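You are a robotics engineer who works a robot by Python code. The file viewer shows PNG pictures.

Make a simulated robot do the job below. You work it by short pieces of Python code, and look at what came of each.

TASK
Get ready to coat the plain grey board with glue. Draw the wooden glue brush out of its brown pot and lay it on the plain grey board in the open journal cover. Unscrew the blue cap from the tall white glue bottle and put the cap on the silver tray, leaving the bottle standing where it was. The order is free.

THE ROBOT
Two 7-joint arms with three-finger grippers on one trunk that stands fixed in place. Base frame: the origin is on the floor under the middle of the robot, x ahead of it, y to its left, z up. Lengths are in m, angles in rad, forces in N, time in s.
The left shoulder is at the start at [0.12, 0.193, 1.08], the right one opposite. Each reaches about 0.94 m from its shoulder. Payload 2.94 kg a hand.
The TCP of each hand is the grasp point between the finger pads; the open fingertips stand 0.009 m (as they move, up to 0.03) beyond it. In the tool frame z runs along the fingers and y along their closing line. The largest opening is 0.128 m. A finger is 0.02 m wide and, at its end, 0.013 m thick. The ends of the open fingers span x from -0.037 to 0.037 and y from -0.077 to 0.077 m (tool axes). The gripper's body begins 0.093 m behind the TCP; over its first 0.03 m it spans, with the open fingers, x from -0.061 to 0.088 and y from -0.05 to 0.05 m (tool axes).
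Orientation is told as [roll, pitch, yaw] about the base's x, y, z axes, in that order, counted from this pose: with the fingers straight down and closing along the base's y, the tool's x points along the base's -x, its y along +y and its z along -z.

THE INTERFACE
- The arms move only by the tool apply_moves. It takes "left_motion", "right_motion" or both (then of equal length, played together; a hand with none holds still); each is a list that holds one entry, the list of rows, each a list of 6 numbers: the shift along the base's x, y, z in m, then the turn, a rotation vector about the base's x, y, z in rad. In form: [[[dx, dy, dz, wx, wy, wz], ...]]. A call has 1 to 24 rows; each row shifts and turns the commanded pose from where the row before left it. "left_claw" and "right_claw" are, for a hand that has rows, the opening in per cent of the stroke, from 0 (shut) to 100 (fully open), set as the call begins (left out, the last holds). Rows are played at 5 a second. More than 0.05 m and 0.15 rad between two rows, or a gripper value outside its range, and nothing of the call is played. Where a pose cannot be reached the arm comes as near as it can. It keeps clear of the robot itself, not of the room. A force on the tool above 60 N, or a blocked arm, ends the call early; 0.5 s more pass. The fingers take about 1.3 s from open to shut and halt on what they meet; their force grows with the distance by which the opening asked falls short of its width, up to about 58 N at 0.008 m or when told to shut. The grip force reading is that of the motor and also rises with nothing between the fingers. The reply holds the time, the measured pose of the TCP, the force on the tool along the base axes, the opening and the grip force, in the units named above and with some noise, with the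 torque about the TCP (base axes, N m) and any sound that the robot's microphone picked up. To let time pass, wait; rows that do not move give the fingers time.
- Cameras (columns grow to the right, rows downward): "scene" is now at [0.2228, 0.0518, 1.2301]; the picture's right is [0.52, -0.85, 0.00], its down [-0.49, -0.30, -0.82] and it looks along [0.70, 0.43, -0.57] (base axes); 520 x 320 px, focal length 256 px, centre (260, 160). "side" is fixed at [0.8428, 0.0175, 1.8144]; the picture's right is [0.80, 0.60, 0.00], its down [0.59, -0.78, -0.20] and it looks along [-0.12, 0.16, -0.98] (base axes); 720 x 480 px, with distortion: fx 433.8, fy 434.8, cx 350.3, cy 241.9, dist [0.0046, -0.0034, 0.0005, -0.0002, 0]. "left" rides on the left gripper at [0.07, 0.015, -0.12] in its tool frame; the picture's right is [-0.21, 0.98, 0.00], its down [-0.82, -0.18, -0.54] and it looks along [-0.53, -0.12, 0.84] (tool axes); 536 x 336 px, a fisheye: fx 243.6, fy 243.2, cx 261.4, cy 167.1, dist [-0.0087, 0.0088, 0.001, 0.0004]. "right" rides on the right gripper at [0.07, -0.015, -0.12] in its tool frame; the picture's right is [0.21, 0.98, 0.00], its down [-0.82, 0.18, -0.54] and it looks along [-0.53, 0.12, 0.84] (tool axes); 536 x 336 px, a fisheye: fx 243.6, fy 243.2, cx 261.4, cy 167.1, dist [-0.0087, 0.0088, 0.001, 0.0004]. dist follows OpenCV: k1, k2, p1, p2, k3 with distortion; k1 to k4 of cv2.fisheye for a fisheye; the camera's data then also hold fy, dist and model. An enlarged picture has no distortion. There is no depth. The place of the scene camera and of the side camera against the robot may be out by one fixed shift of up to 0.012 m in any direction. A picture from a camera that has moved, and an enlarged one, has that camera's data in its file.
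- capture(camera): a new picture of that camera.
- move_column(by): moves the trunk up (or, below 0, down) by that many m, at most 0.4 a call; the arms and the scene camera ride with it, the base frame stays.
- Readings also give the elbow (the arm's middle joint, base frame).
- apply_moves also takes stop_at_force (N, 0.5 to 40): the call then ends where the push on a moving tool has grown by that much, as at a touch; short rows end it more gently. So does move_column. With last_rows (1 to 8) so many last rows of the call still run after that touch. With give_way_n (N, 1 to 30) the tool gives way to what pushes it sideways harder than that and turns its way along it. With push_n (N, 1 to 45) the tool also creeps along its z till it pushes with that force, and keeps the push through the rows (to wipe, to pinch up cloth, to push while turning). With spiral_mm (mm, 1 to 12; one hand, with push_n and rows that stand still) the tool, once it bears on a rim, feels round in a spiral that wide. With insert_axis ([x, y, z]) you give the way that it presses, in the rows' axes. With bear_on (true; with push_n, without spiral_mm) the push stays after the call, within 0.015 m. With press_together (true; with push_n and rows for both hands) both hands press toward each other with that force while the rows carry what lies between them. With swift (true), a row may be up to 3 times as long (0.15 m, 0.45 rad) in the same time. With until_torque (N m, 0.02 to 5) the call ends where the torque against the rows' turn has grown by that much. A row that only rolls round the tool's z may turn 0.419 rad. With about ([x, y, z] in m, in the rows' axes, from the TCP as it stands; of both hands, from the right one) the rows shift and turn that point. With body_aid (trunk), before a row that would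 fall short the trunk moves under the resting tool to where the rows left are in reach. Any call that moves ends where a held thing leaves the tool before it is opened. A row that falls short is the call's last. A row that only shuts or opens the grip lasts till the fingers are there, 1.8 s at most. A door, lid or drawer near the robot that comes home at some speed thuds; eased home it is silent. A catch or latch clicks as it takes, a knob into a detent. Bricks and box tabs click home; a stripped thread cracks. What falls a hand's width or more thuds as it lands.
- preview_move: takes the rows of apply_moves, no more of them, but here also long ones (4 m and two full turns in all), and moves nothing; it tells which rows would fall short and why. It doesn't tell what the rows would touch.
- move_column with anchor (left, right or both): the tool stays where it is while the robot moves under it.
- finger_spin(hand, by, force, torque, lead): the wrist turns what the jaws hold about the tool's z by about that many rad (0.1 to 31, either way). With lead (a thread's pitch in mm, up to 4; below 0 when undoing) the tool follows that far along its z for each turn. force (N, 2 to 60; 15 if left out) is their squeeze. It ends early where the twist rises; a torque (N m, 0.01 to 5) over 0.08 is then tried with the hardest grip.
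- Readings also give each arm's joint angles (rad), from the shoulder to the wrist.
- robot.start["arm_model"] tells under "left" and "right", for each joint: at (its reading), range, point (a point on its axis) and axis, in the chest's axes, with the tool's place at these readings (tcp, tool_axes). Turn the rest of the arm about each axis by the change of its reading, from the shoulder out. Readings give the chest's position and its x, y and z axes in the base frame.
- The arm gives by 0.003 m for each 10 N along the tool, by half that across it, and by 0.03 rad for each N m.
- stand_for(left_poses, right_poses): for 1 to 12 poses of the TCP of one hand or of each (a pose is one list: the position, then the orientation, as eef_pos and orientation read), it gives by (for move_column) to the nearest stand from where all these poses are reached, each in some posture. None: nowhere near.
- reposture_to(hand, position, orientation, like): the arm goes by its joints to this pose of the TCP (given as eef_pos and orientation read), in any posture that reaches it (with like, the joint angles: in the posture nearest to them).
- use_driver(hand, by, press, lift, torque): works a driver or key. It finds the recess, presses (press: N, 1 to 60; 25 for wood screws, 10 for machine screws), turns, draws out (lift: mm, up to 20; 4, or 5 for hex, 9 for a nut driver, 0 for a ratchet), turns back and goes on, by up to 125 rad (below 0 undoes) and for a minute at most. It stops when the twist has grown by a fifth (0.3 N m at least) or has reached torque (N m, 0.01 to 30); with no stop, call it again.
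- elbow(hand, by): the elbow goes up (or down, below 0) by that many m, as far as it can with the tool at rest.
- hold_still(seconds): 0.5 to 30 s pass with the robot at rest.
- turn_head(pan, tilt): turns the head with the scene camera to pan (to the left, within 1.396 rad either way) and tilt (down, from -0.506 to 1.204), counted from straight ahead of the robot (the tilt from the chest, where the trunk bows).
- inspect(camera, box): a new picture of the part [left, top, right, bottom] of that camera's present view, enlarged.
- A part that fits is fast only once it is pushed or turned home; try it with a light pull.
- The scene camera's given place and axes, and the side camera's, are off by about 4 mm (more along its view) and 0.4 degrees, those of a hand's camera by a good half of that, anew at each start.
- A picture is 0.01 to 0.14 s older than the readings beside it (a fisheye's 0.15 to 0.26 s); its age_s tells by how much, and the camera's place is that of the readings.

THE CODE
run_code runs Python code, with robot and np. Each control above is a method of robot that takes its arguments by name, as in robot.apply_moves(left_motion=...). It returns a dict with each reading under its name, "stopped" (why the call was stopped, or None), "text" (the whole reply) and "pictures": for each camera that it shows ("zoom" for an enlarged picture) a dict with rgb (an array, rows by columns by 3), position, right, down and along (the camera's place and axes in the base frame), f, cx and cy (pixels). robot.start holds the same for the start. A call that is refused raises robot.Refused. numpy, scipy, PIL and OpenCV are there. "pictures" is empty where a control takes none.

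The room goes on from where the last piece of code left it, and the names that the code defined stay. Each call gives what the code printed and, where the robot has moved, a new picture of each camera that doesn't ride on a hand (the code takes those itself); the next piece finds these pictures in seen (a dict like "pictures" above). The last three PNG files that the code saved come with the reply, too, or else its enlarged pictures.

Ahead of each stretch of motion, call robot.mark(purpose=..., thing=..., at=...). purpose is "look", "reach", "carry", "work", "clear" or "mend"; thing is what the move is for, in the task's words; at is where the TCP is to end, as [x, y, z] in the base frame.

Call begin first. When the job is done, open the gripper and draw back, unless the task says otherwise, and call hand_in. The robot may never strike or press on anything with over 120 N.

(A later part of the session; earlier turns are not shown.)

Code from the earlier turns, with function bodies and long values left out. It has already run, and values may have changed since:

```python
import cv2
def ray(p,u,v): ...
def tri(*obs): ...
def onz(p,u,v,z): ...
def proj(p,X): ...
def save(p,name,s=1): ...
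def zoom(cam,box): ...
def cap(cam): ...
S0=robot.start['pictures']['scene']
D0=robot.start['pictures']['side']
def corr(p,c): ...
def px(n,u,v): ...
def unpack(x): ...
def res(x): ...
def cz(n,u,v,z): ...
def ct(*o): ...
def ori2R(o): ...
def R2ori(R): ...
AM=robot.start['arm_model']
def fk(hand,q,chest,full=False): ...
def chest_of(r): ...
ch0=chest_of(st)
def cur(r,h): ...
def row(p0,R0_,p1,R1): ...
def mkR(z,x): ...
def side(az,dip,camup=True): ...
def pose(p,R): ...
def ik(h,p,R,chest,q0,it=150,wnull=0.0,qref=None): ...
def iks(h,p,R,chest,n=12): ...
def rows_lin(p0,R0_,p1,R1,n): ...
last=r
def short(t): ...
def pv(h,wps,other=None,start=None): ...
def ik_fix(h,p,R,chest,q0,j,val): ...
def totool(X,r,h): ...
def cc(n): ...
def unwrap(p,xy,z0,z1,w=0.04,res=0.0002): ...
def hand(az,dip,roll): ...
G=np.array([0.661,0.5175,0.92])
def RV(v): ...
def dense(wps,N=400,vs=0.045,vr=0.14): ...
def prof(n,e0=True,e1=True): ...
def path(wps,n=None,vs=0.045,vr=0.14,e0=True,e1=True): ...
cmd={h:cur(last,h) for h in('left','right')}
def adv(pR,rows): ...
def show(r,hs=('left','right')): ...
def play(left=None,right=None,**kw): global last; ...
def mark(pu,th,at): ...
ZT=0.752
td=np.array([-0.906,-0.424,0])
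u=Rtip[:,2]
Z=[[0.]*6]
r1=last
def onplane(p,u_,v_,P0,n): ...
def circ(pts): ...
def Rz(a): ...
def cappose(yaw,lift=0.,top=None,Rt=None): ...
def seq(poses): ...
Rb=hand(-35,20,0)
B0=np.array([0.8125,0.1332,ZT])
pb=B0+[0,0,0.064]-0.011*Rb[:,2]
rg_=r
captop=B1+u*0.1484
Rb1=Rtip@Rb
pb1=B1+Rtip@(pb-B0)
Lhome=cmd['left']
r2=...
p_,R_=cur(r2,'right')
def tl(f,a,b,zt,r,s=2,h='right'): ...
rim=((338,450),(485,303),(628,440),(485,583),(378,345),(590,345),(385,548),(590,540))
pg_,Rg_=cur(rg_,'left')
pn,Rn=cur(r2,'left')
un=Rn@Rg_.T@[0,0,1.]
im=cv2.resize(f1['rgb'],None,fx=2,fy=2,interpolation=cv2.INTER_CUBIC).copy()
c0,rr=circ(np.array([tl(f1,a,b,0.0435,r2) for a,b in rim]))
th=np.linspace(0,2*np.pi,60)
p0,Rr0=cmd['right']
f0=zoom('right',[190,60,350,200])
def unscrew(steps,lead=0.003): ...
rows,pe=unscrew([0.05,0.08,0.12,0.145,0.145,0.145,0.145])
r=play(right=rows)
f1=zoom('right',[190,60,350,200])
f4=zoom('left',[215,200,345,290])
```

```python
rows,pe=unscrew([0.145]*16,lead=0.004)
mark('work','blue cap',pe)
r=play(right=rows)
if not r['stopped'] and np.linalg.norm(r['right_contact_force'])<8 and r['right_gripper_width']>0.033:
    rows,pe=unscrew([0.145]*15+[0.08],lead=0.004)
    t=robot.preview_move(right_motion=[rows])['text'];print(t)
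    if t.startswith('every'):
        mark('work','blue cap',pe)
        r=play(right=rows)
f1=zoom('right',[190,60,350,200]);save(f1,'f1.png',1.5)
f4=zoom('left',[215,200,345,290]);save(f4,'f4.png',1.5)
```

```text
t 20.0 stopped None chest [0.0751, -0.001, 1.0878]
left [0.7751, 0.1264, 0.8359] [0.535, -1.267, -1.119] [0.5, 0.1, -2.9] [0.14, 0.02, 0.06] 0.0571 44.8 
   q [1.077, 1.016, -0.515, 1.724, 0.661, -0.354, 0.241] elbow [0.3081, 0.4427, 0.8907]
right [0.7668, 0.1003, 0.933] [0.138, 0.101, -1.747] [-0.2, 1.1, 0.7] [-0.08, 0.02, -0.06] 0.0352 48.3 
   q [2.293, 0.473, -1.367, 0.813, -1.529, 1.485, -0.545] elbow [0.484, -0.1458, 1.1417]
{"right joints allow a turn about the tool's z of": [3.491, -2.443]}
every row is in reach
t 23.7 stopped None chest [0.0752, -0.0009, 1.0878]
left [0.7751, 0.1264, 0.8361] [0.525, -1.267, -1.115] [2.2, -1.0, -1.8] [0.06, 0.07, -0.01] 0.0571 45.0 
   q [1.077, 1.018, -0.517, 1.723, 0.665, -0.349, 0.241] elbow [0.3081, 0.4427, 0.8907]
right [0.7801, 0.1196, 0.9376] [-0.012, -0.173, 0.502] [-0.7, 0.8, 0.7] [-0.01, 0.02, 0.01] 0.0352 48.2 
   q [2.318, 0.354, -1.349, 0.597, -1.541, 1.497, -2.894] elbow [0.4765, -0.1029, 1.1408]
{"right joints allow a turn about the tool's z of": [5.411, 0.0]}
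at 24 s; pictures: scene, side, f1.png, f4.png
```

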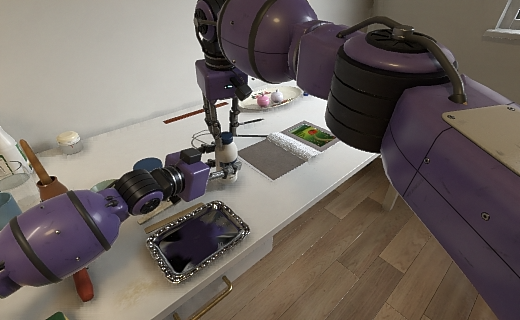

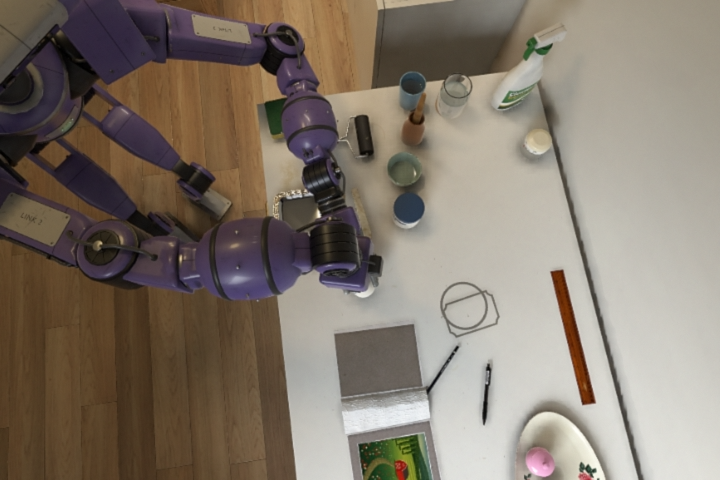

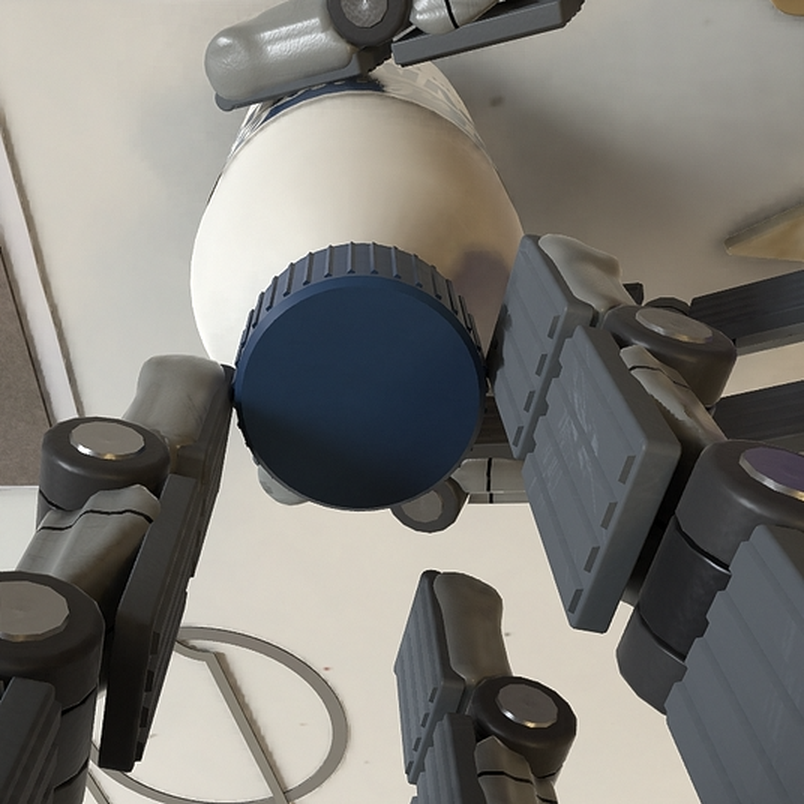

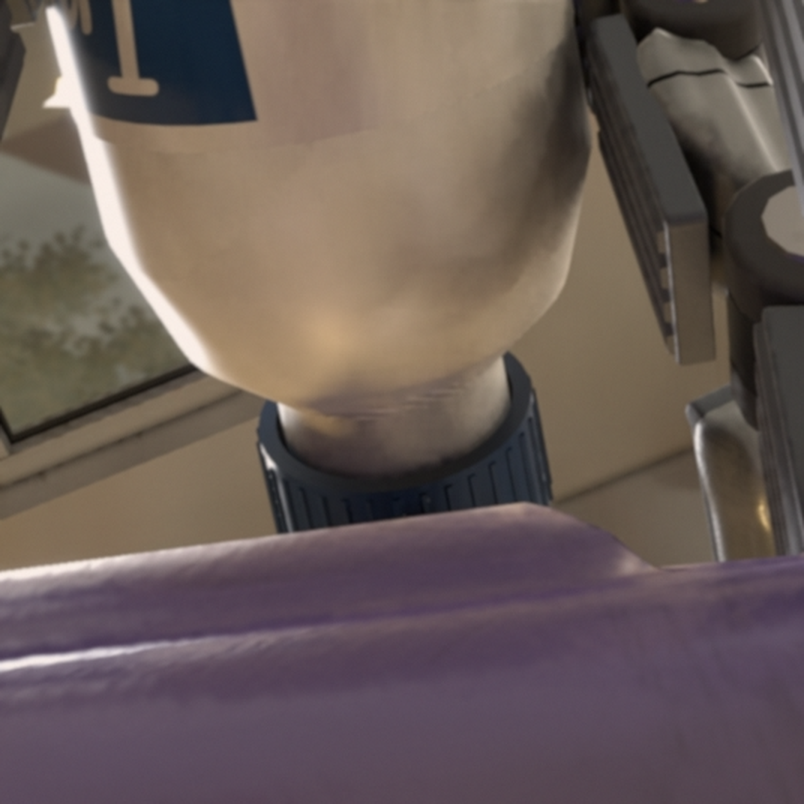

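```python
pturn=cmd['right']
rows=[[*(u*0.001),0,0,0] for _ in range(5)]
rows=[[float(v) for v in r_] for r_ in rows]
mark('work','blue cap',pturn[0]+0.005*u)
r=play(right=rows,stop_at_force=3)
f4=zoom('left',[215,200,345,290]);save(f4,'f4.png',1.5)
```

```text
t 24.8 stopped None chest [0.0751, -0.0011, 1.0878]
left [0.7748, 0.1265, 0.8363] [0.526, -1.274, -1.114] [0.1, -1.0, -1.7] [0.05, 0.04, -0.02] 0.0571 44.9 
   q [1.077, 1.018, -0.517, 1.723, 0.667, -0.346, 0.241] elbow [0.3051, 0.4464, 0.8906]
right [0.779, 0.1179, 0.9425] [-0.011, -0.175, 0.504] [-0.1, 0.0, 1.0] [-0.03, -0.04, -0.03] 0.0352 48.3 
   q [2.321, 0.365, -1.347, 0.614, -1.539, 1.501, -2.885] elbow [0.4753, -0.1059, 1.1405]
{"right joints allow a turn about the tool's z of": [3.491, 0.0]}
at 25 s; pictures: scene, side, f4.png
```

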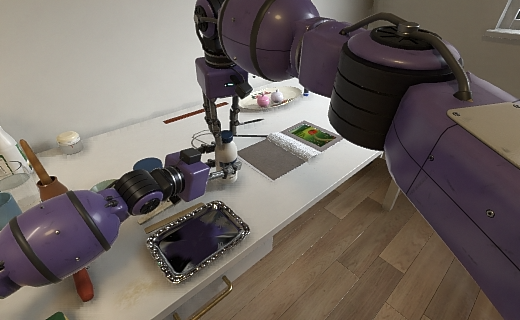

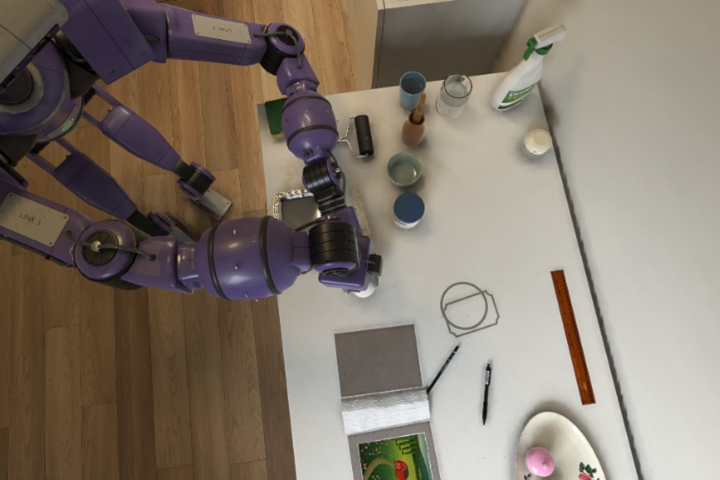

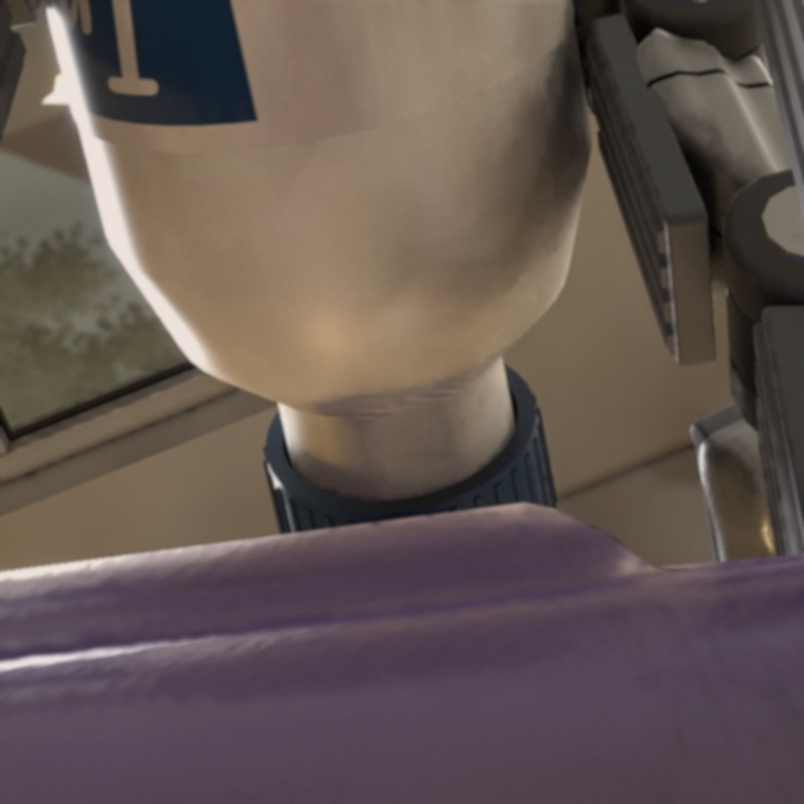

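```python
def sim(h,q,rows,start,chest=None):
    chest=chest_of(last) if chest is None else chest;pR=start;out=[]
    for r_ in rows:
        pR=adv(pR,[r_]);q,e=ik(h,*pR,chest,q);out.append((q,fk(h,q,chest,True)[2][3],e))
    return out
q=np.array(rg_['left_joint angles'])
o=sim('left',q,path([Lhome,(pb+[0,0,0.008],Rb),(pb1,Rb1)],10),Lhome);print(o[-1])
o=sim('left',np.array(r1['left_joint angles']),path([cur(r1,'left'),Lhome],6),cur(r1,'left'));print(o[-1])
rg=np.array(AM['left']['range']);mid=rg.mean(1);half=(rg[:,1]-rg[:,0])/2
for nm,ps,q0 in (('pre',cur(r1,'left'),r1['left_joint angles']),('home',Lhome,rg_['left_joint angles']),('tip',cmd['left'],last['left_joint angles'])):
    print(nm,q0)
    for j3 in (-1.0,-0.8,-0.6,-0.4,-0.2,0):
        qq,e=ik_fix('left',*ps,ch0,q0,2,j3);print('  ',qq,fk('left',qq,ch0,True)[2][3],round((((qq-mid)/half)**2).sum(),3))
```

```text
(array([ 1.0755,  1.0179, -0.5171,  1.7253,  0.6548, -0.3477,  0.2509]), array([0.306 , 0.4447, 0.8912]), np.float64(6.667698449635172e-05))
(array([ 1.2584,  1.1108, -0.7448,  1.5738,  1.0226, -0.2716,  0.1813]), array([0.3389, 0.4489, 0.94  ]), np.float64(0.00014489073804869107))
pre [1.059, 1.358, -0.588, 1.859, 1.011, -0.305, 0.319]
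   [ 1.3401  1.4924 -1.      1.8689  0.5177 -0.1554  0.9534] [0.2914 0.5138 1.0502] 0.642
   [ 1.1973  1.4412 -0.8     1.8632  0.8379 -0.211   0.5747] [0.2833 0.5147 1.0236] 0.535
   [ 1.0684  1.363  -0.6     1.8569  1.0217 -0.2988  0.3138] [0.2744 0.512  0.9904] 0.478
   [ 0.962   1.247  -0.4     1.851   1.1111 -0.423   0.1188] [0.265  0.5023 0.9479] 0.451
   [ 0.8897  1.0813 -0.2     1.8465  1.1314 -0.591  -0.0483] [0.2566 0.4791 0.8948] 0.463
   [ 0.8638  0.8632  0.      1.8449  1.0944 -0.8027 -0.2104] [0.2526 0.4345 0.8361] 0.545
home [1.267, 1.115, -0.759, 1.567, 1.045, -0.265, 0.164]
   [ 1.4054  1.1938 -1.      1.576   0.7181 -0.1595  0.6226] [0.3528 0.4561 0.9816] 0.388
   [ 1.2898  1.1284 -0.8     1.5714  0.9837 -0.2452  0.2505] [0.342  0.4515 0.949 ] 0.33
   [ 1.1894  1.0366 -0.6     1.5663  1.0817 -0.3562  0.0265] [0.331  0.44   0.9127] 0.304
   [ 1.1102  0.9148 -0.4     1.5618  1.0984 -0.4887 -0.1426] [0.3204 0.4189 0.8735] 0.309
   [ 1.059   0.7625 -0.2     1.5585  1.0654 -0.6403 -0.2934] [0.3117 0.3852 0.8341] 0.36
   [ 1.0412  0.5865  0.      1.5573  0.9969 -0.804  -0.4415] [0.3067 0.3382 0.8   ] 0.471
tip [1.077, 1.018, -0.517, 1.723, 0.667, -0.346, 0.241]
   [ 1.3534  1.2297 -1.      1.735  -0.1403 -0.2574  1.324 ] [0.3385 0.468  0.9809] 0.56
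   [ 1.2279  1.1614 -0.8     1.7299  0.2189 -0.2617  0.8637] [0.3257 0.4638 0.9468] 0.365
   [ 1.1174  1.0633 -0.6     1.7245  0.5495 -0.314   0.4112] [0.3119 0.4524 0.9078] 0.277
   [ 1.029   0.9293 -0.4     1.7194  0.7649 -0.4154  0.0454] [0.2979 0.4298 0.8643] 0.282
   [ 0.9709  0.7571 -0.2     1.7159  0.8648 -0.5574 -0.2397] [0.2851 0.3919 0.8194] 0.357
   [ 0.9505  0.5542  0.      1.7145  0.8796 -0.7263 -0.4755] [0.2765 0.3368 0.7802] 0.504
at 25 s; pictures: none, as the robot has not moved
```

```python
p0,Rr0=cmd['right']
hov=(np.array([0.68,0.055,0.95]),ori2R([0,0,0.35]))
Rr_=path([cmd['right'],(p0+0.027*u,Rr0)],3)+path([(p0+0.027*u,Rr0),(np.array([0.74,0.095,0.973]),RV(np.cross([0,0,1],td)*np.radians(6))@ori2R([0,0,0.44])),hov],9,e0=False)
L=Z*3+path([cmd['left'],(Lhome[0]+[0,0,0.007],Lhome[1])],7,e1=False)+[[0,0,d,0,0,0] for d in(-0.003,-0.002,-0.0015,-0.0007)]
t=robot.preview_move(left_motion=[L],right_motion=[Rr_+Z*2])['text'];print(t)
if t.startswith('every'):
    mark('carry','tall white glue bottle',Lhome[0])
    r=play(L,Rr_)
    f3=zoom('scene',[150,120,270,195]);save(f3,'f3.png',2)
    R2=cap('right');save(R2,'r.png',2)
    L2=cap('left');save(L2,'l.png',2)
```

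```text
every row is in reach
t 25.5 stopped stopped in row 2 (right hand): the arm was blocked (arm near the robot's body); the commanded pose is now the measured one chest [0.0754, -0.0009, 1.0878]
left [0.775, 0.1265, 0.8359] [0.526, -1.274, -1.112] [0.7, -1.0, -1.1] [0.0, 0.03, 0.0] 0.0571 44.4 
   q [1.077, 1.018, -0.517, 1.723, 0.667, -0.346, 0.241] elbow [0.3051, 0.4464, 0.8906]
right [0.7794, 0.1182, 0.9421] [-0.01, -0.172, 0.501] [0.4, -0.5, 0.5] [0.01, 0.02, -0.02] 0.0352 48.6 
   q [2.321, 0.363, -1.347, 0.609, -1.539, 1.503, -2.887] elbow [0.4788, -0.1033, 1.1408]
{"left joints allow a turn about the tool's z of": [3.316, -4.363], "right joints allow a turn about the tool's z of": [5.061, 0.0], 'stops so far': 1, 'stopped in row 2 (right hand)': "the arm was blocked (arm near the robot's body); the commanded pose is now the measured one"}
at 26 s; pictures: scene, side, f3.png, r.png, l.png
```

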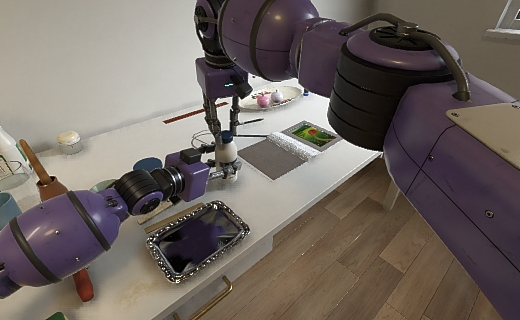

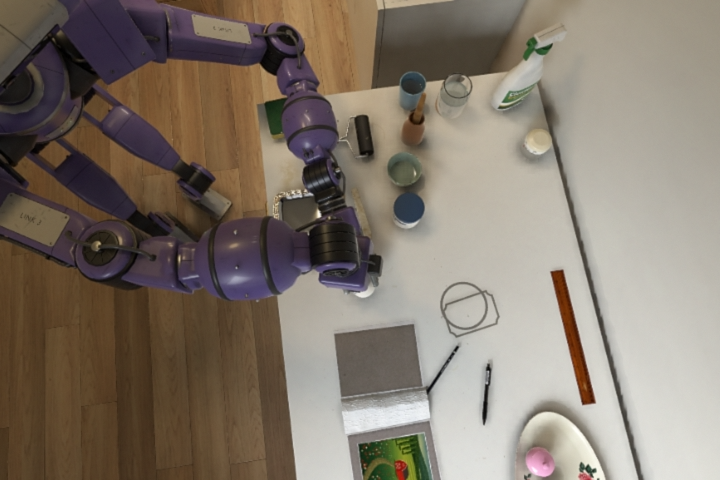

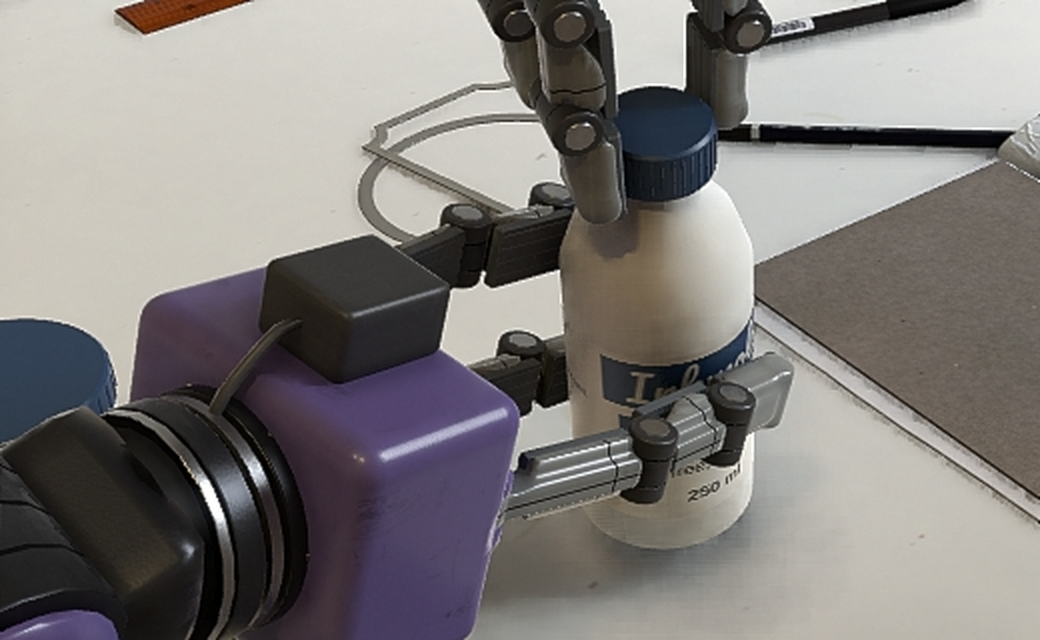

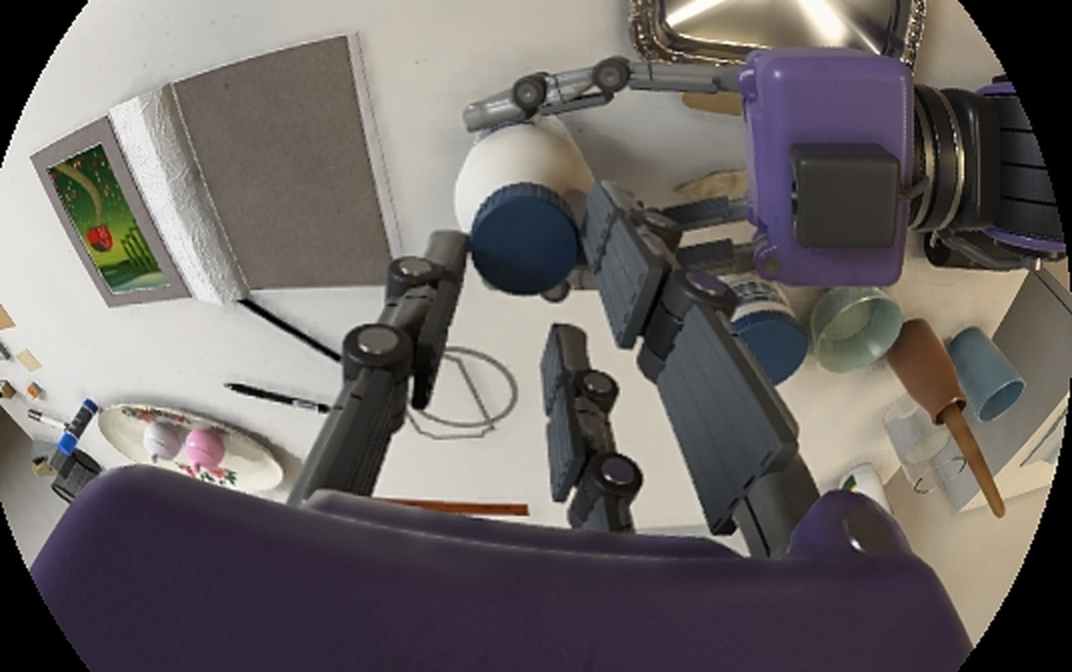

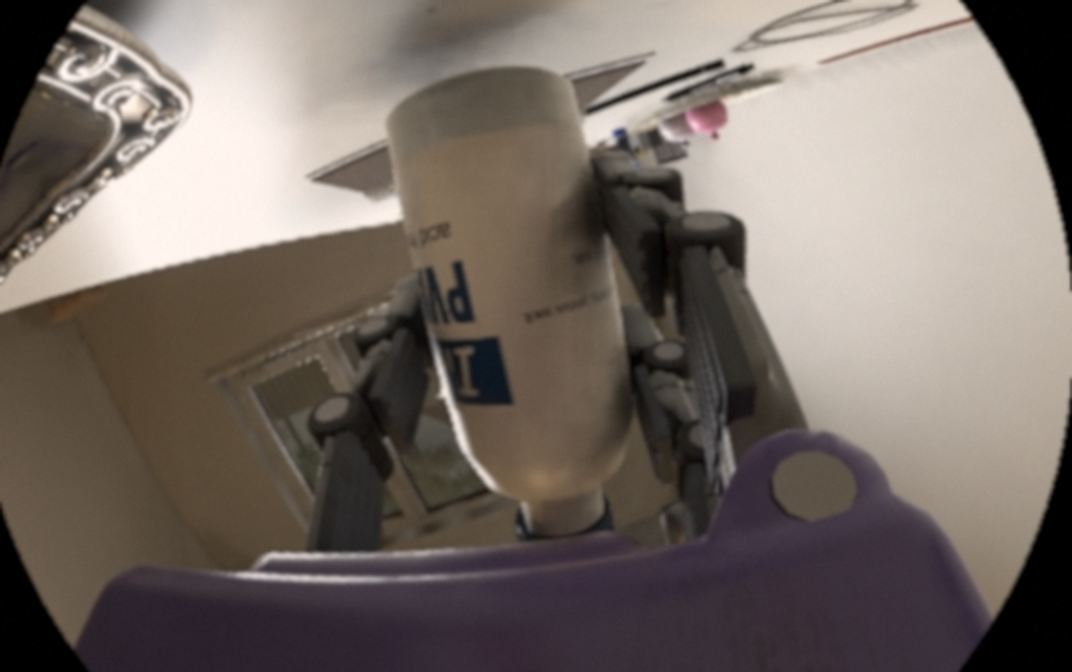

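```python
print(last['text'][-700:])
p0,Rr0=cmd['right']
for d in (u*0.1,[0,0,0.1],[0,0,0.2],[-0.1,0,0],[0,-0.1,0],[0,0.04,0],[-0.1,-0.06,0],[-0.1,0.1,0.05]):
    print(d,pv('right',[(p0+d,Rr0,20)]))
z1=zoom('side',[0,40,180,300]);save(z1,'z1.png',1.5)
```

```text
ntact_force: [0.4, -0.5, 0.5]
right_wrist_torque: [0.01, 0.02, -0.02]
right_gripper_width: 0.0352
right_grip_force: 48.6
right_joint angles: [2.321, 0.363, -1.347, 0.609, -1.539, 1.503, -2.887]
right_elbow: [0.4788, -0.1033, 1.1408]
left joints allow a turn about the tool's z of: [3.316, -4.363]
right joints allow a turn about the tool's z of: [5.061, 0.0]
trunk travel left (down, up): [-0.289, 0.258]
chest position: [0.0754, -0.0009, 1.0878]
chest axes: [[0.8182, 0.0, -0.5749], [0.0, 1.0, -0.0001], [0.5749, 0.0001, 0.8182]]
head pan, tilt: [0.051, 0.607]
stops so far: 1
stopped in row 2 (right hand): the arm was blocked (arm near the robot's body); the commanded pose is now the measured one
[-0.0157 -0.0074  0.0985] every row is in reach
[0, 0, 0.1] right: (row 14: the arm would meet the robot's body; short by 0.005 m and 0.0 rad; the last pose is in reach with the trunk moved by 0.05 m)
[0, 0, 0.2] right: (row 7: the arm would meet the robot's body; short by 0.006 m and 0.0 rad; no clear posture reaches the last pose from here; it does with the tool turned by [0.244, -0.454, 0.0] rad about the base axes)
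[-0.1, 0, 0] every row is in reach
[0, -0.1, 0] every row is in reach
[0, 0.04, 0] every row is in reach
[-0.1, -0.06, 0] every row is in reach
[-0.1, 0.1, 0.05] every row is in reach
at 26 s; pictures: scene, side, z1.png
```

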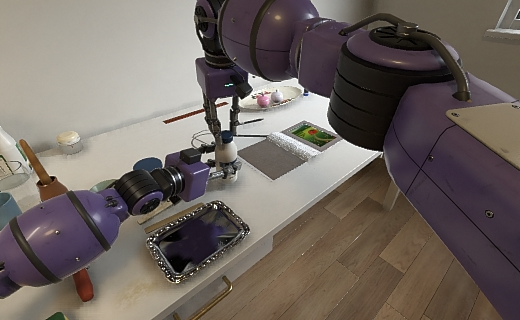

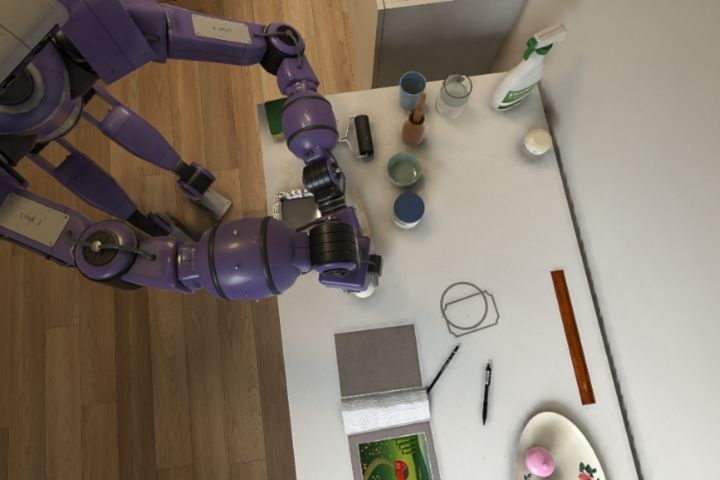

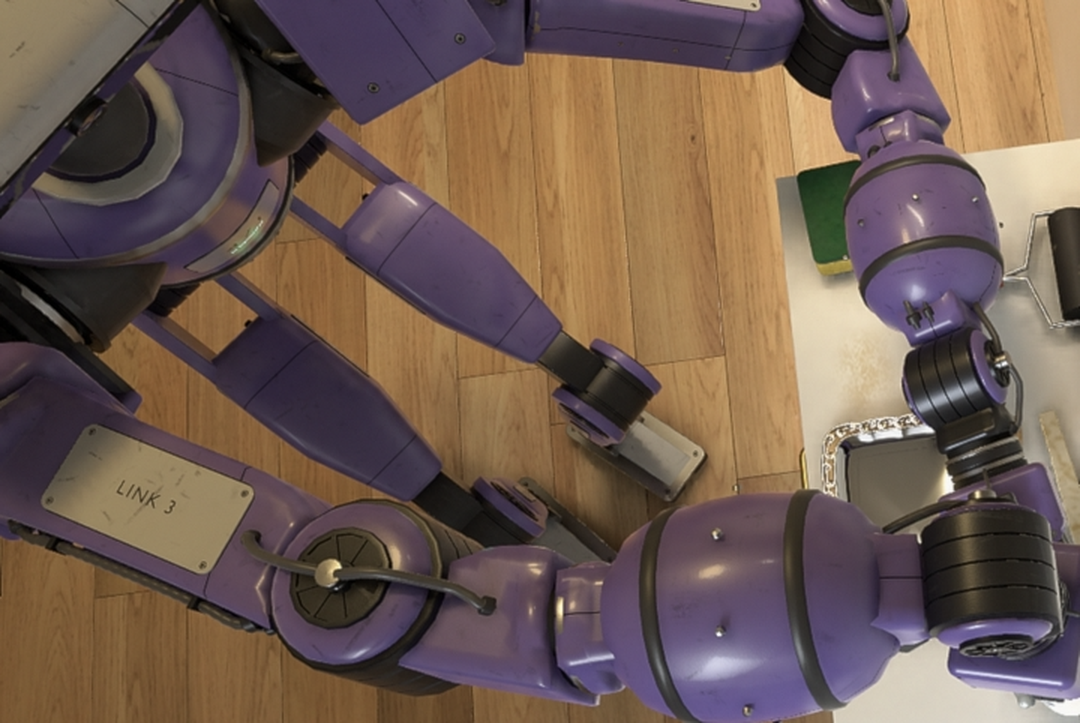

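```python
p0,Rl0=cmd['left'];ph,Rh=cur(rg_,'left')
w1=(p0-0.0085*u,Rl0)
L=path([cmd['left'],w1],3)+path([w1,(ph+[0,0,0.004],Rh)],8)+[[0,0,d,0,0,0] for d in(-0.002,-0.0012,-0.0008,-0.0007)]
mark('carry','tall white glue bottle',ph)
r=play(L,stop_at_force=4)
f3=zoom('scene',[150,120,270,195]);save(f3,'f3.png',2)
R2=cap('right');save(R2,'r.png',2)
L2=cap('left');save(L2,'l.png',2)
```

```text
t 28.7 stopped None chest [0.0748, -0.001, 1.0879]
left [0.8051, 0.1399, 0.8195] [0.011, -1.219, -0.624] [0.0, 0.6, 0.6] [-0.02, 0.0, -0.01] 0.0571 44.6 
   q [1.271, 1.114, -0.761, 1.566, 1.038, -0.267, 0.171] elbow [0.3406, 0.4493, 0.9442]
right [0.7791, 0.1182, 0.9423] [-0.01, -0.174, 0.501] [0.3, 0.3, 0.3] [0.01, -0.01, 0.02] 0.0352 48.9 
   q [2.321, 0.363, -1.347, 0.609, -1.539, 1.501, -2.887] elbow [0.476, -0.1046, 1.1394]
{"left joints allow a turn about the tool's z of": [2.967, -4.363], 'stops so far': 1}
at 29 s; pictures: scene, side, f3.png, r.png, l.png
```

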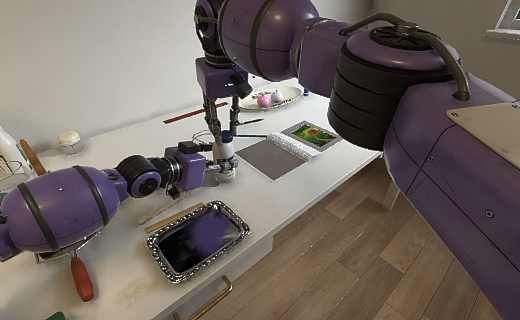

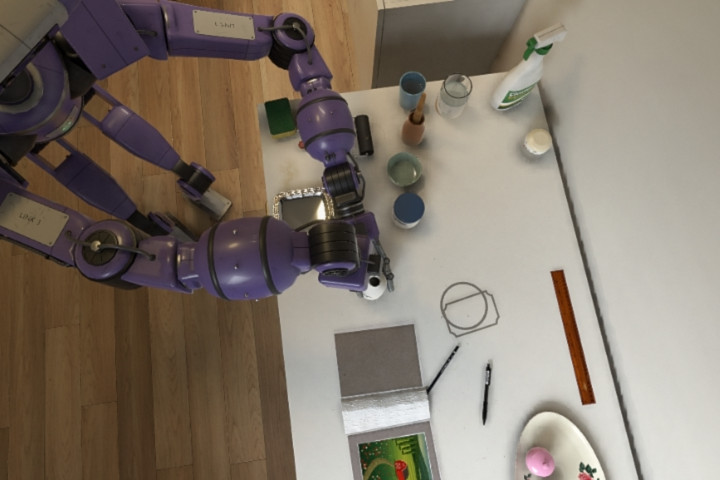

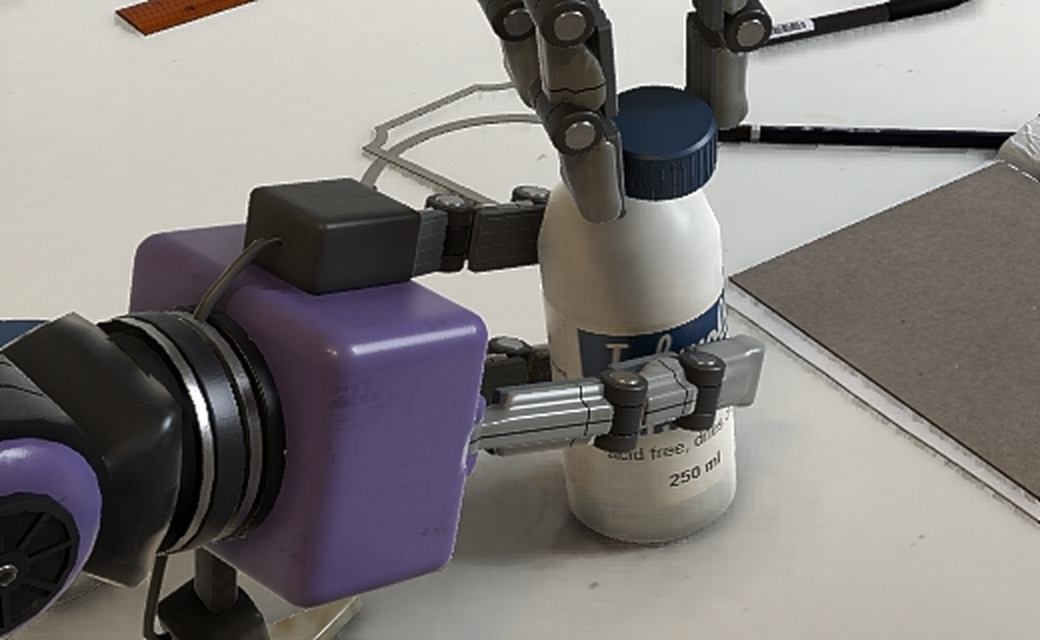

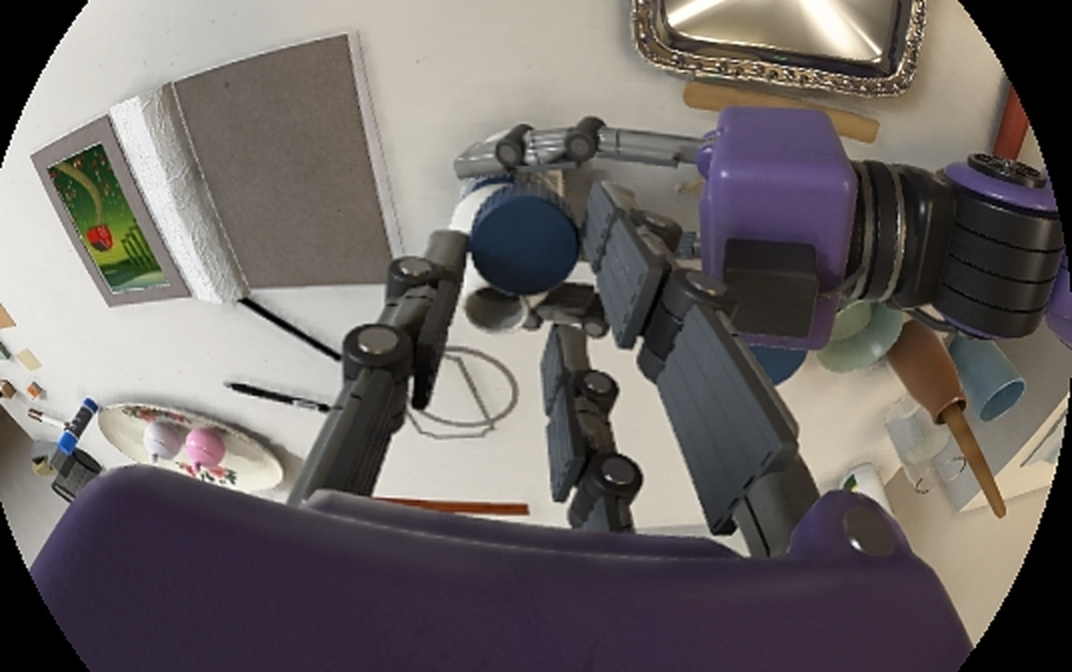

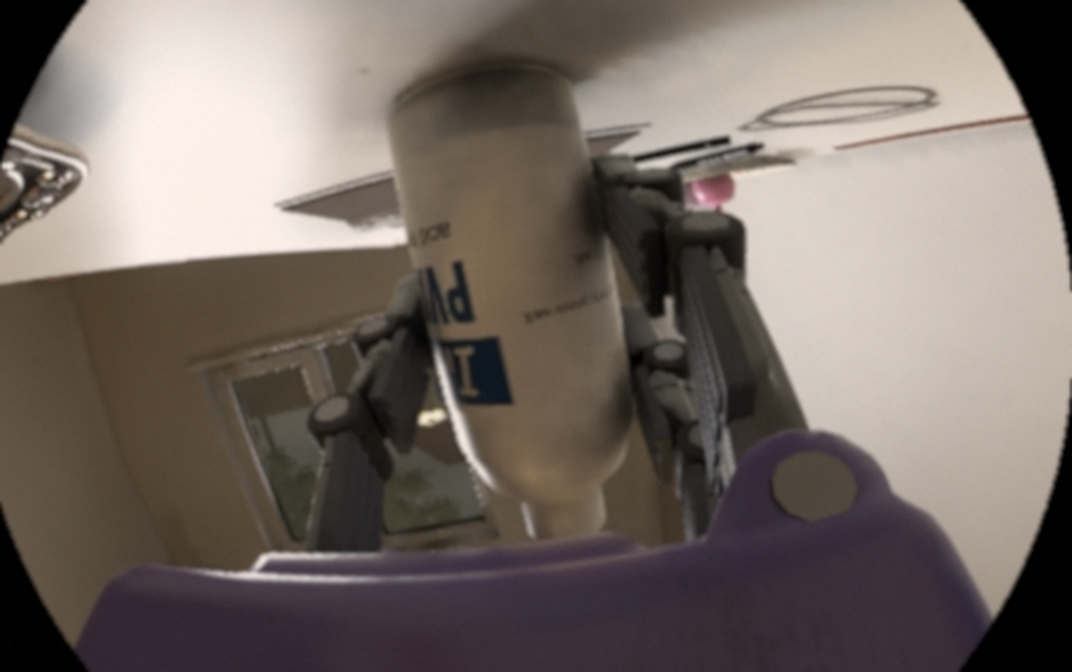

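```python
p0,Rl0=cmd['left']
def simshow(h,wps,q=None,every=3):
    rows=path(wps);q=np.array(last[h+'_joint angles']) if q is None else q
    o=sim(h,q,rows,wps[0]);print(h,len(rows),'rows')
    for i in sorted(set(list(range(0,len(o),every))+[len(o)-1])): print('  ',i,o[i][0].round(2),o[i][1].round(3),round(o[i][2],4))
    return o[-1][0]
Lw=[cmd['left'],(p0-0.075*Rl0[:,2],Rl0),(np.array([0.56,0.35,0.91]),hand(-28,30,0)),(np.array([0.39,0.53,0.93]),hand(-10,48,0))]
simshow('left',Lw)
Rt=ori2R([0,0,0.45]);capc=np.array([0.595,0.155,0.755+0.0155]);pt=capc-Rt@np.array([0.0132,0,0.0165])
Rw=[cmd['right'],(np.array([0.69,0.10,0.925]),RV(np.cross([0,0,1],td)*np.radians(6))@ori2R([0,0,0.47])),(pt+[0,0,0.025],Rt)]
q=simshow('right',Rw)
for az,r0,sg in((55,0,1),(62,0,1),(62,180,-1)):
    print('=====',az,r0,sg)
    be=70;al=20;Rp=hand(az,al,r0);Rq=hand(7,be,r0+180*sg);pg=G-0.015*Rp[:,2];pq=np.array([0.862,0,0.772])-0.015*Rq[:,2]
    q2=simshow('right',[(pt+[0,0,0.025],Rt),(np.array([0.59,0.29,0.90]),hand((az+26)/2,55,r0/2)),(pg-0.08*Rp[:,2],Rp),(pg,Rp)],q,5)
    q2=simshow('right',[(pg,Rp),(pg+[0,0,0.115],Rp)],q2,5)
    q2=simshow('right',[(pg+[0,0,0.115],Rp),([0.76,0.3,1.03],hand(38,32,r0+60*sg)),([0.81,0.1,0.98],hand(20,48,r0+120*sg)),([0.835,0.0,0.86],hand(7,be-5,r0+180*sg)),(pq,Rq)],q2,5)
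```

```text
left 16 rows
   0 [ 1.23  1.15 -0.73  1.61  1.03 -0.27  0.19] [0.33  0.459 0.946] 0.0
   3 [ 0.95  1.42 -0.53  1.91  1.   -0.23  0.34] [0.249 0.525 1.001] 0.0
   6 [-0.06  1.77  0.32  2.07  0.95 -0.06  0.61] [0.159 0.553 1.127] 0.0001
   9 [-0.92  1.52  1.17  2.17  1.88 -0.22 -0.31] [0.044 0.551 1.164] 0.0001
   12 [-0.98  1.24  1.3   2.18  1.94 -0.51 -0.35] [-0.054  0.525  1.169] 0.0
   15 [-1.02  1.12  1.35  2.13  1.98 -0.65 -0.4 ] [-0.093  0.505  1.177] 0.0001
right 8 rows
   0 [ 2.31  0.42 -1.35  0.74 -1.54  1.51 -2.81] [ 0.481 -0.128  1.143] 0.0
   3 [ 2.24  0.61 -1.36  1.3  -1.52  1.54 -2.42] [ 0.487 -0.201  1.133] 0.0
   6 [ 2.16  0.47 -1.42  1.3  -1.55  1.48 -2.29] [ 0.488 -0.16   1.088] 0.0
   7 [ 2.15  0.45 -1.42  1.29 -1.56  1.47 -2.29] [ 0.488 -0.153  1.083] 0.0001
===== 55 0 1
right 14 rows
   0 [ 2.16  0.46 -1.42  1.33 -1.58  1.45 -2.27] [ 0.488 -0.155  1.088] 0.0
   5 [ 2.26  0.43 -1.42  1.61 -2.05  1.14 -2.04] [ 0.484 -0.135  1.122] 0.0
   10 [ 2.14  0.22 -1.39  1.39 -2.75  0.7  -1.88] [ 0.47  -0.075  1.061] 0.0
   13 [ 2.18 -0.01 -1.45  0.91 -2.65  0.46 -1.98] [0.433 0.001 1.054] 0.0
right 3 rows
   0 [ 2.25  0.02 -1.45  0.95 -2.54  0.49 -2.01] [ 0.437 -0.001  1.081] 0.0
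   2 [ 2.39  0.06 -1.44  0.96 -2.32  0.52 -2.12] [ 0.436 -0.003  1.134] 0.0001
right 32 rows
   0 [ 2.37  0.08 -1.42  0.98 -2.34  0.54 -2.07] [ 0.44  -0.009  1.132] 0.0
   5 [ 2.24  0.28 -1.24  1.18 -2.39  0.79 -1.63] [ 0.474 -0.085  1.107] 0.0
   10 [ 2.14  0.43 -1.07  1.27 -2.31  1.04 -1.21] [ 0.487 -0.148  1.087] 0.0
   15 [ 2.03  0.56 -0.93  1.33 -2.27  1.26 -0.73] [ 0.488 -0.203  1.065] 0.0
   20 [ 1.94  0.59 -0.82  1.32 -2.33  1.4  -0.18] [ 0.484 -0.224  1.038] 0.0
   25 [ 1.85  0.57 -0.7   1.27 -2.41  1.52  0.36] [ 0.478 -0.23   1.008] 0.0
   30 [ 1.85  0.4  -0.67  0.74 -2.39  1.39  0.46] [ 0.476 -0.173  0.991] 0.0001
   31 [ 1.86  0.38 -0.67  0.67 -2.39  1.36  0.43] [ 0.476 -0.163  0.994] 0.0
===== 62 0 1
right 14 rows
   0 [ 2.16  0.46 -1.42  1.33 -1.58  1.45 -2.27] [ 0.488 -0.155  1.088] 0.0
   5 [ 2.24  0.44 -1.41  1.61 -2.02  1.12 -2.13] [ 0.486 -0.141  1.118] 0.0
   10 [ 2.1   0.27 -1.35  1.37 -2.61  0.55 -2.1 ] [ 0.475 -0.096  1.053] 0.0001
   13 [ 2.18  0.02 -1.47  0.88 -2.41  0.31 -2.22] [ 0.439 -0.007  1.058] 0.0001
right 3 rows
   0 [ 2.26  0.05 -1.49  0.92 -2.31  0.33 -2.25] [ 0.442 -0.01   1.087] 0.0001
   2 [ 2.41  0.09 -1.51  0.93 -2.04  0.35 -2.36] [ 0.439 -0.011  1.144] 0.0002
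right 32 rows
   0 [ 2.4   0.11 -1.49  0.95 -2.1   0.38 -2.28] [ 0.443 -0.018  1.142] 0.0
   5 [ 2.25  0.29 -1.28  1.17 -2.34  0.7  -1.68] [ 0.475 -0.089  1.113] 0.0
   10 [ 2.17  0.43 -1.12  1.26 -2.29  1.   -1.22] [ 0.487 -0.144  1.098] 0.0
   15 [ 2.07  0.57 -0.99  1.33 -2.24  1.23 -0.74] [ 0.489 -0.202  1.077] 0.0
   20 [ 1.97  0.61 -0.87  1.32 -2.29  1.37 -0.18] [ 0.485 -0.228  1.049] 0.0
   25 [ 1.88  0.6  -0.76  1.28 -2.36  1.49  0.38] [ 0.48  -0.236  1.018] 0.0
   30 [ 1.87  0.42 -0.73  0.74 -2.33  1.37  0.47] [ 0.477 -0.176  0.996] 0.0001
   31 [ 1.88  0.4  -0.73  0.67 -2.33  1.34  0.44] [ 0.477 -0.166  0.998] 0.0
===== 62 180 -1
right 25 rows
   0 [ 2.15  0.46 -1.41  1.3  -1.56  1.46 -2.24] [ 0.488 -0.155  1.084] 0.0
   5 [ 2.18  0.5  -1.37  1.54 -1.78  1.26 -1.42] [ 0.489 -0.168  1.1  ] 0.0
   10 [ 2.16  0.43 -1.31  1.6  -2.07  1.21 -0.61] [ 0.487 -0.142  1.089] 0.0
   15 [ 2.    0.39 -1.13  1.61 -2.26  1.07 -0.05] [ 0.482 -0.145  1.032] 0.0
   20 [ 1.79  0.22 -0.93  1.5  -2.55  0.84  0.42] [ 0.452 -0.112  0.947] 0.0
   24 [ 1.93 -0.08 -0.93  0.88 -2.47  0.51  0.33] [ 0.417 -0.002  0.979] 0.0
right 3 rows
   0 [ 1.98 -0.06 -0.91  0.91 -2.44  0.57  0.34] [ 0.423 -0.002  0.998] 0.0
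   2 [ 2.1  -0.04 -0.86  0.92 -2.36  0.66  0.33] [0.431 0.002 1.042] 0.0
right 25 rows
   0 [ 2.1  -0.01 -0.87  0.94 -2.34  0.68  0.29] [ 0.436 -0.005  1.045] 0.0
   5 [ 2.15  0.28 -1.05  1.16 -2.32  0.9  -0.06] [ 0.477 -0.095  1.08 ] 0.0
   10 [ 2.2   0.58 -1.23  1.34 -2.19  1.04 -0.6 ] [ 0.489 -0.195  1.121] 0.0
   15 [ 2.24  0.73 -1.37  1.32 -1.96  1.11 -1.36] [ 0.482 -0.245  1.142] 0.0
   20 [ 2.2   0.76 -1.47  1.19 -1.8   1.14 -2.16] [ 0.482 -0.255  1.128] 0.0
   24 [ 2.08  0.51 -1.47  0.68 -1.67  1.11 -2.58] [ 0.488 -0.179  1.06 ] 0.0
at 29 s; pictures: none, as the robot has not moved
```

```python
print('cabinet',tri((S0,68,180),(D0,378,7)),onz(S0,106,115,0.8),onz(S0,0,189,0.8),'table corner',cz('dD',204,53,ZT))
for mid_,fin in (((np.array([0.56,0.36,0.875]),hand(-30,22,0)),(np.array([0.39,0.55,0.88]),hand(-20,25,0))),
                 ((np.array([0.56,0.36,0.875]),hand(-25,22,0)),(np.array([0.40,0.56,0.88]),hand(0,25,0))),
                 ((np.array([0.56,0.36,0.875]),hand(-25,22,-20)),(np.array([0.40,0.56,0.88]),hand(0,25,-45))),
                 ((np.array([0.56,0.36,0.875]),hand(-25,22,20)),(np.array([0.40,0.56,0.88]),hand(0,25,45)))):
    simshow('left',[cmd['left'],(p0-0.075*Rl0[:,2],Rl0),mid_,fin],every=2)
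```

```text
cabinet (array([0.3986, 0.7352, 0.815 ]), [0.001, 0.001]) [0.6976 1.0588 0.8   ] [0.2952 0.8707 0.8   ] table corner [0.2782 0.3454 0.752 ]
left 16 rows
   0 [ 1.23  1.15 -0.73  1.61  1.03 -0.27  0.19] [0.33  0.459 0.946] 0.0
   2 [ 1.06  1.31 -0.61  1.81  1.   -0.25  0.29] [0.278 0.504 0.973] 0.0
   4 [ 0.75  1.52 -0.41  1.97  0.98 -0.14  0.4 ] [0.213 0.542 1.027] 0.0002
   6 [0.1  1.67 0.11 2.04 0.95 0.02 0.49] [0.148 0.559 1.087] 0.0
   8 [-0.69  1.63  0.76  2.06  0.84  0.18  0.59] [0.087 0.558 1.138] 0.0
   10 [-1.02  1.49  0.97  2.06  0.69  0.32  0.72] [0.031 0.548 1.171] 0.0001
   12 [-1.15  1.36  0.99  2.    0.58  0.47  0.81] [-0.014  0.533  1.193] 0.0002
   14 [-1.15  1.27  0.95  1.92  0.43  0.58  0.93] [-0.047  0.521  1.195] 0.0001
   15 [-1.15  1.26  0.95  1.9   0.42  0.6   0.94] [-0.052  0.52   1.195] 0.0002
left 16 rows
   0 [ 1.23  1.15 -0.73  1.61  1.03 -0.27  0.19] [0.33  0.459 0.946] 0.0
   2 [ 1.05  1.31 -0.61  1.81  1.   -0.25  0.29] [0.278 0.504 0.973] 0.0
   4 [ 0.73  1.5  -0.37  1.98  0.94 -0.17  0.42] [0.21  0.542 1.019] 0.0002
   6 [ 0.12  1.58  0.14  2.07  0.87 -0.08  0.53] [0.136 0.56  1.061] 0.0
   8 [-0.43  1.5   0.61  2.14  0.88 -0.02  0.52] [0.059 0.561 1.09 ] 0.0001
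   10 [-0.71  1.35  0.82  2.18  0.89  0.02  0.51] [-0.011  0.548  1.112] 0.0
   12 [-0.88  1.21  0.9   2.17  0.89  0.07  0.52] [-0.067  0.526  1.135] 0.0
   14 [-0.98  1.13  0.93  2.13  0.9   0.12  0.55] [-0.095  0.509  1.154] 0.0
   15 [-0.99  1.12  0.93  2.12  0.9   0.13  0.55] [-0.098  0.506  1.157] 0.0001
left 16 rows
   0 [ 1.23  1.15 -0.73  1.61  1.03 -0.27  0.19] [0.33  0.459 0.946] 0.0
   2 [ 1.05  1.31 -0.6   1.81  1.   -0.25  0.29] [0.278 0.504 0.973] 0.0
   4 [ 0.72  1.49 -0.36  1.98  0.97 -0.18  0.47] [0.209 0.542 1.016] 0.0001
   6 [ 0.13  1.57  0.15  2.07  0.96 -0.1   0.65] [0.135 0.56  1.058] 0.0001
   8 [-0.41  1.49  0.6   2.14  1.06 -0.03  0.7 ] [0.058 0.561 1.086] 0.0001
   10 [-0.71  1.34  0.8   2.18  1.14  0.03  0.76] [-0.012  0.548  1.11 ] 0.0001
   12 [-0.91  1.22  0.9   2.17  1.2   0.11  0.87] [-0.062  0.527  1.143] 0.0001
   14 [-1.08  1.18  0.94  2.13  1.23  0.21  1.01] [-0.079  0.512  1.179] 0.0
   15 [-1.11  1.18  0.95  2.12  1.24  0.22  1.04] [-0.079  0.51   1.186] 0.0
left 16 rows
   0 [ 1.23  1.15 -0.73  1.61  1.03 -0.27  0.19] [0.33  0.459 0.946] 0.0
   2 [ 1.06  1.31 -0.61  1.81  0.99 -0.25  0.29] [0.278 0.504 0.973] 0.0
   4 [ 0.73  1.51 -0.38  1.98  0.9  -0.16  0.38] [0.21  0.542 1.02 ] 0.0002
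   6 [ 0.12  1.58  0.14  2.07  0.77 -0.08  0.42] [0.136 0.56  1.061] 0.0
   8 [-0.44  1.5   0.61  2.14  0.71 -0.02  0.33] [0.06  0.561 1.092] 0.0001
   10 [-0.73  1.35  0.83  2.18  0.64  0.02  0.26] [-0.009  0.548  1.117] 0.0001
   12 [-0.88  1.2   0.91  2.18  0.57  0.05  0.2 ] [-0.067  0.526  1.135] 0.0
   14 [-0.93  1.1   0.93  2.14  0.52  0.09  0.14] [-0.102  0.507  1.142] 0.0
   15 [-0.94  1.09  0.92  2.13  0.51  0.09  0.13] [-0.107  0.504  1.142] 0.0001
at 29 s; pictures: none, as the robot has not moved
```

```python
Lw=[cmd['left'],(p0-0.075*Rl0[:,2],Rl0),(np.array([0.565,0.34,0.88]),hand(-22,23,0)),(np.array([0.41,0.50,0.89]),hand(5,27,0))]
mark('clear','tall white glue bottle',Lw[-1][0])
r=play(Z,left_claw=75)
L=path(Lw,18);Rr_=Z*6+path(Rw,12)
t=robot.preview_move(left_motion=[L],right_motion=[Rr_])['text'];print(t)
if t.startswith('every') and r['left_gripper_width']>0.085:
    r=play(L,Rr_)
    R2=cap('right');save(R2,'r.png',2)
    f3=zoom('scene',[130,170,270,290]);save(f3,'f3.png',2)
```

```text
t 29.7 stopped None chest [0.075, -0.001, 1.0878]
left [0.8063, 0.1393, 0.8183] [0.011, -1.219, -0.624] [0.4, 0.5, -0.5] [-0.01, 0.02, -0.02] 0.0957 0.0 
   q [1.269, 1.112, -0.761, 1.566, 1.035, -0.264, 0.171] elbow [0.3395, 0.4481, 0.942]
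right [0.7793, 0.1181, 0.9421] [-0.01, -0.172, 0.501] [0.3, 0.9, -0.5] [0.0, -0.02, -0.01] 0.0352 48.6 
   q [2.321, 0.363, -1.347, 0.609, -1.539, 1.501, -2.887] elbow [0.476, -0.1046, 1.1394]
{'left_mean force': [0.02, 0.12, 0.84], 'right_mean force': [-0.16, -0.1, -0.25], "left joints allow a turn about the tool's z of": [2.967, -4.363], 'stops so far': 1}
every row is in reach
t 33.8 stopped None chest [0.0749, -0.0009, 1.0878]
left [0.4104, 0.5014, 0.8914] [0.003, -1.097, 0.082] [-0.3, -0.3, 0.3] [0.0, 0.0, -0.02] 0.0957 0.1 
   q [-0.651, 0.92, 0.934, 2.374, 0.857, -0.389, 0.515] elbow [-0.1347, 0.4879, 1.0487]
right [0.6061, 0.1617, 0.812] [-0.001, -0.007, 0.452] [0.1, -0.1, 0.3] [0.03, 0.0, 0.02] 0.0352 48.5 
   q [2.143, 0.456, -1.414, 1.299, -1.571, 1.473, -2.283] elbow [0.4883, -0.1539, 1.0799]
{"left joints allow a turn about the tool's z of": [5.236, -3.665], "right joints allow a turn about the tool's z of": [5.236, -0.698], 'stops so far': 1}
at 34 s; pictures: scene, side, r.png, f3.png
```

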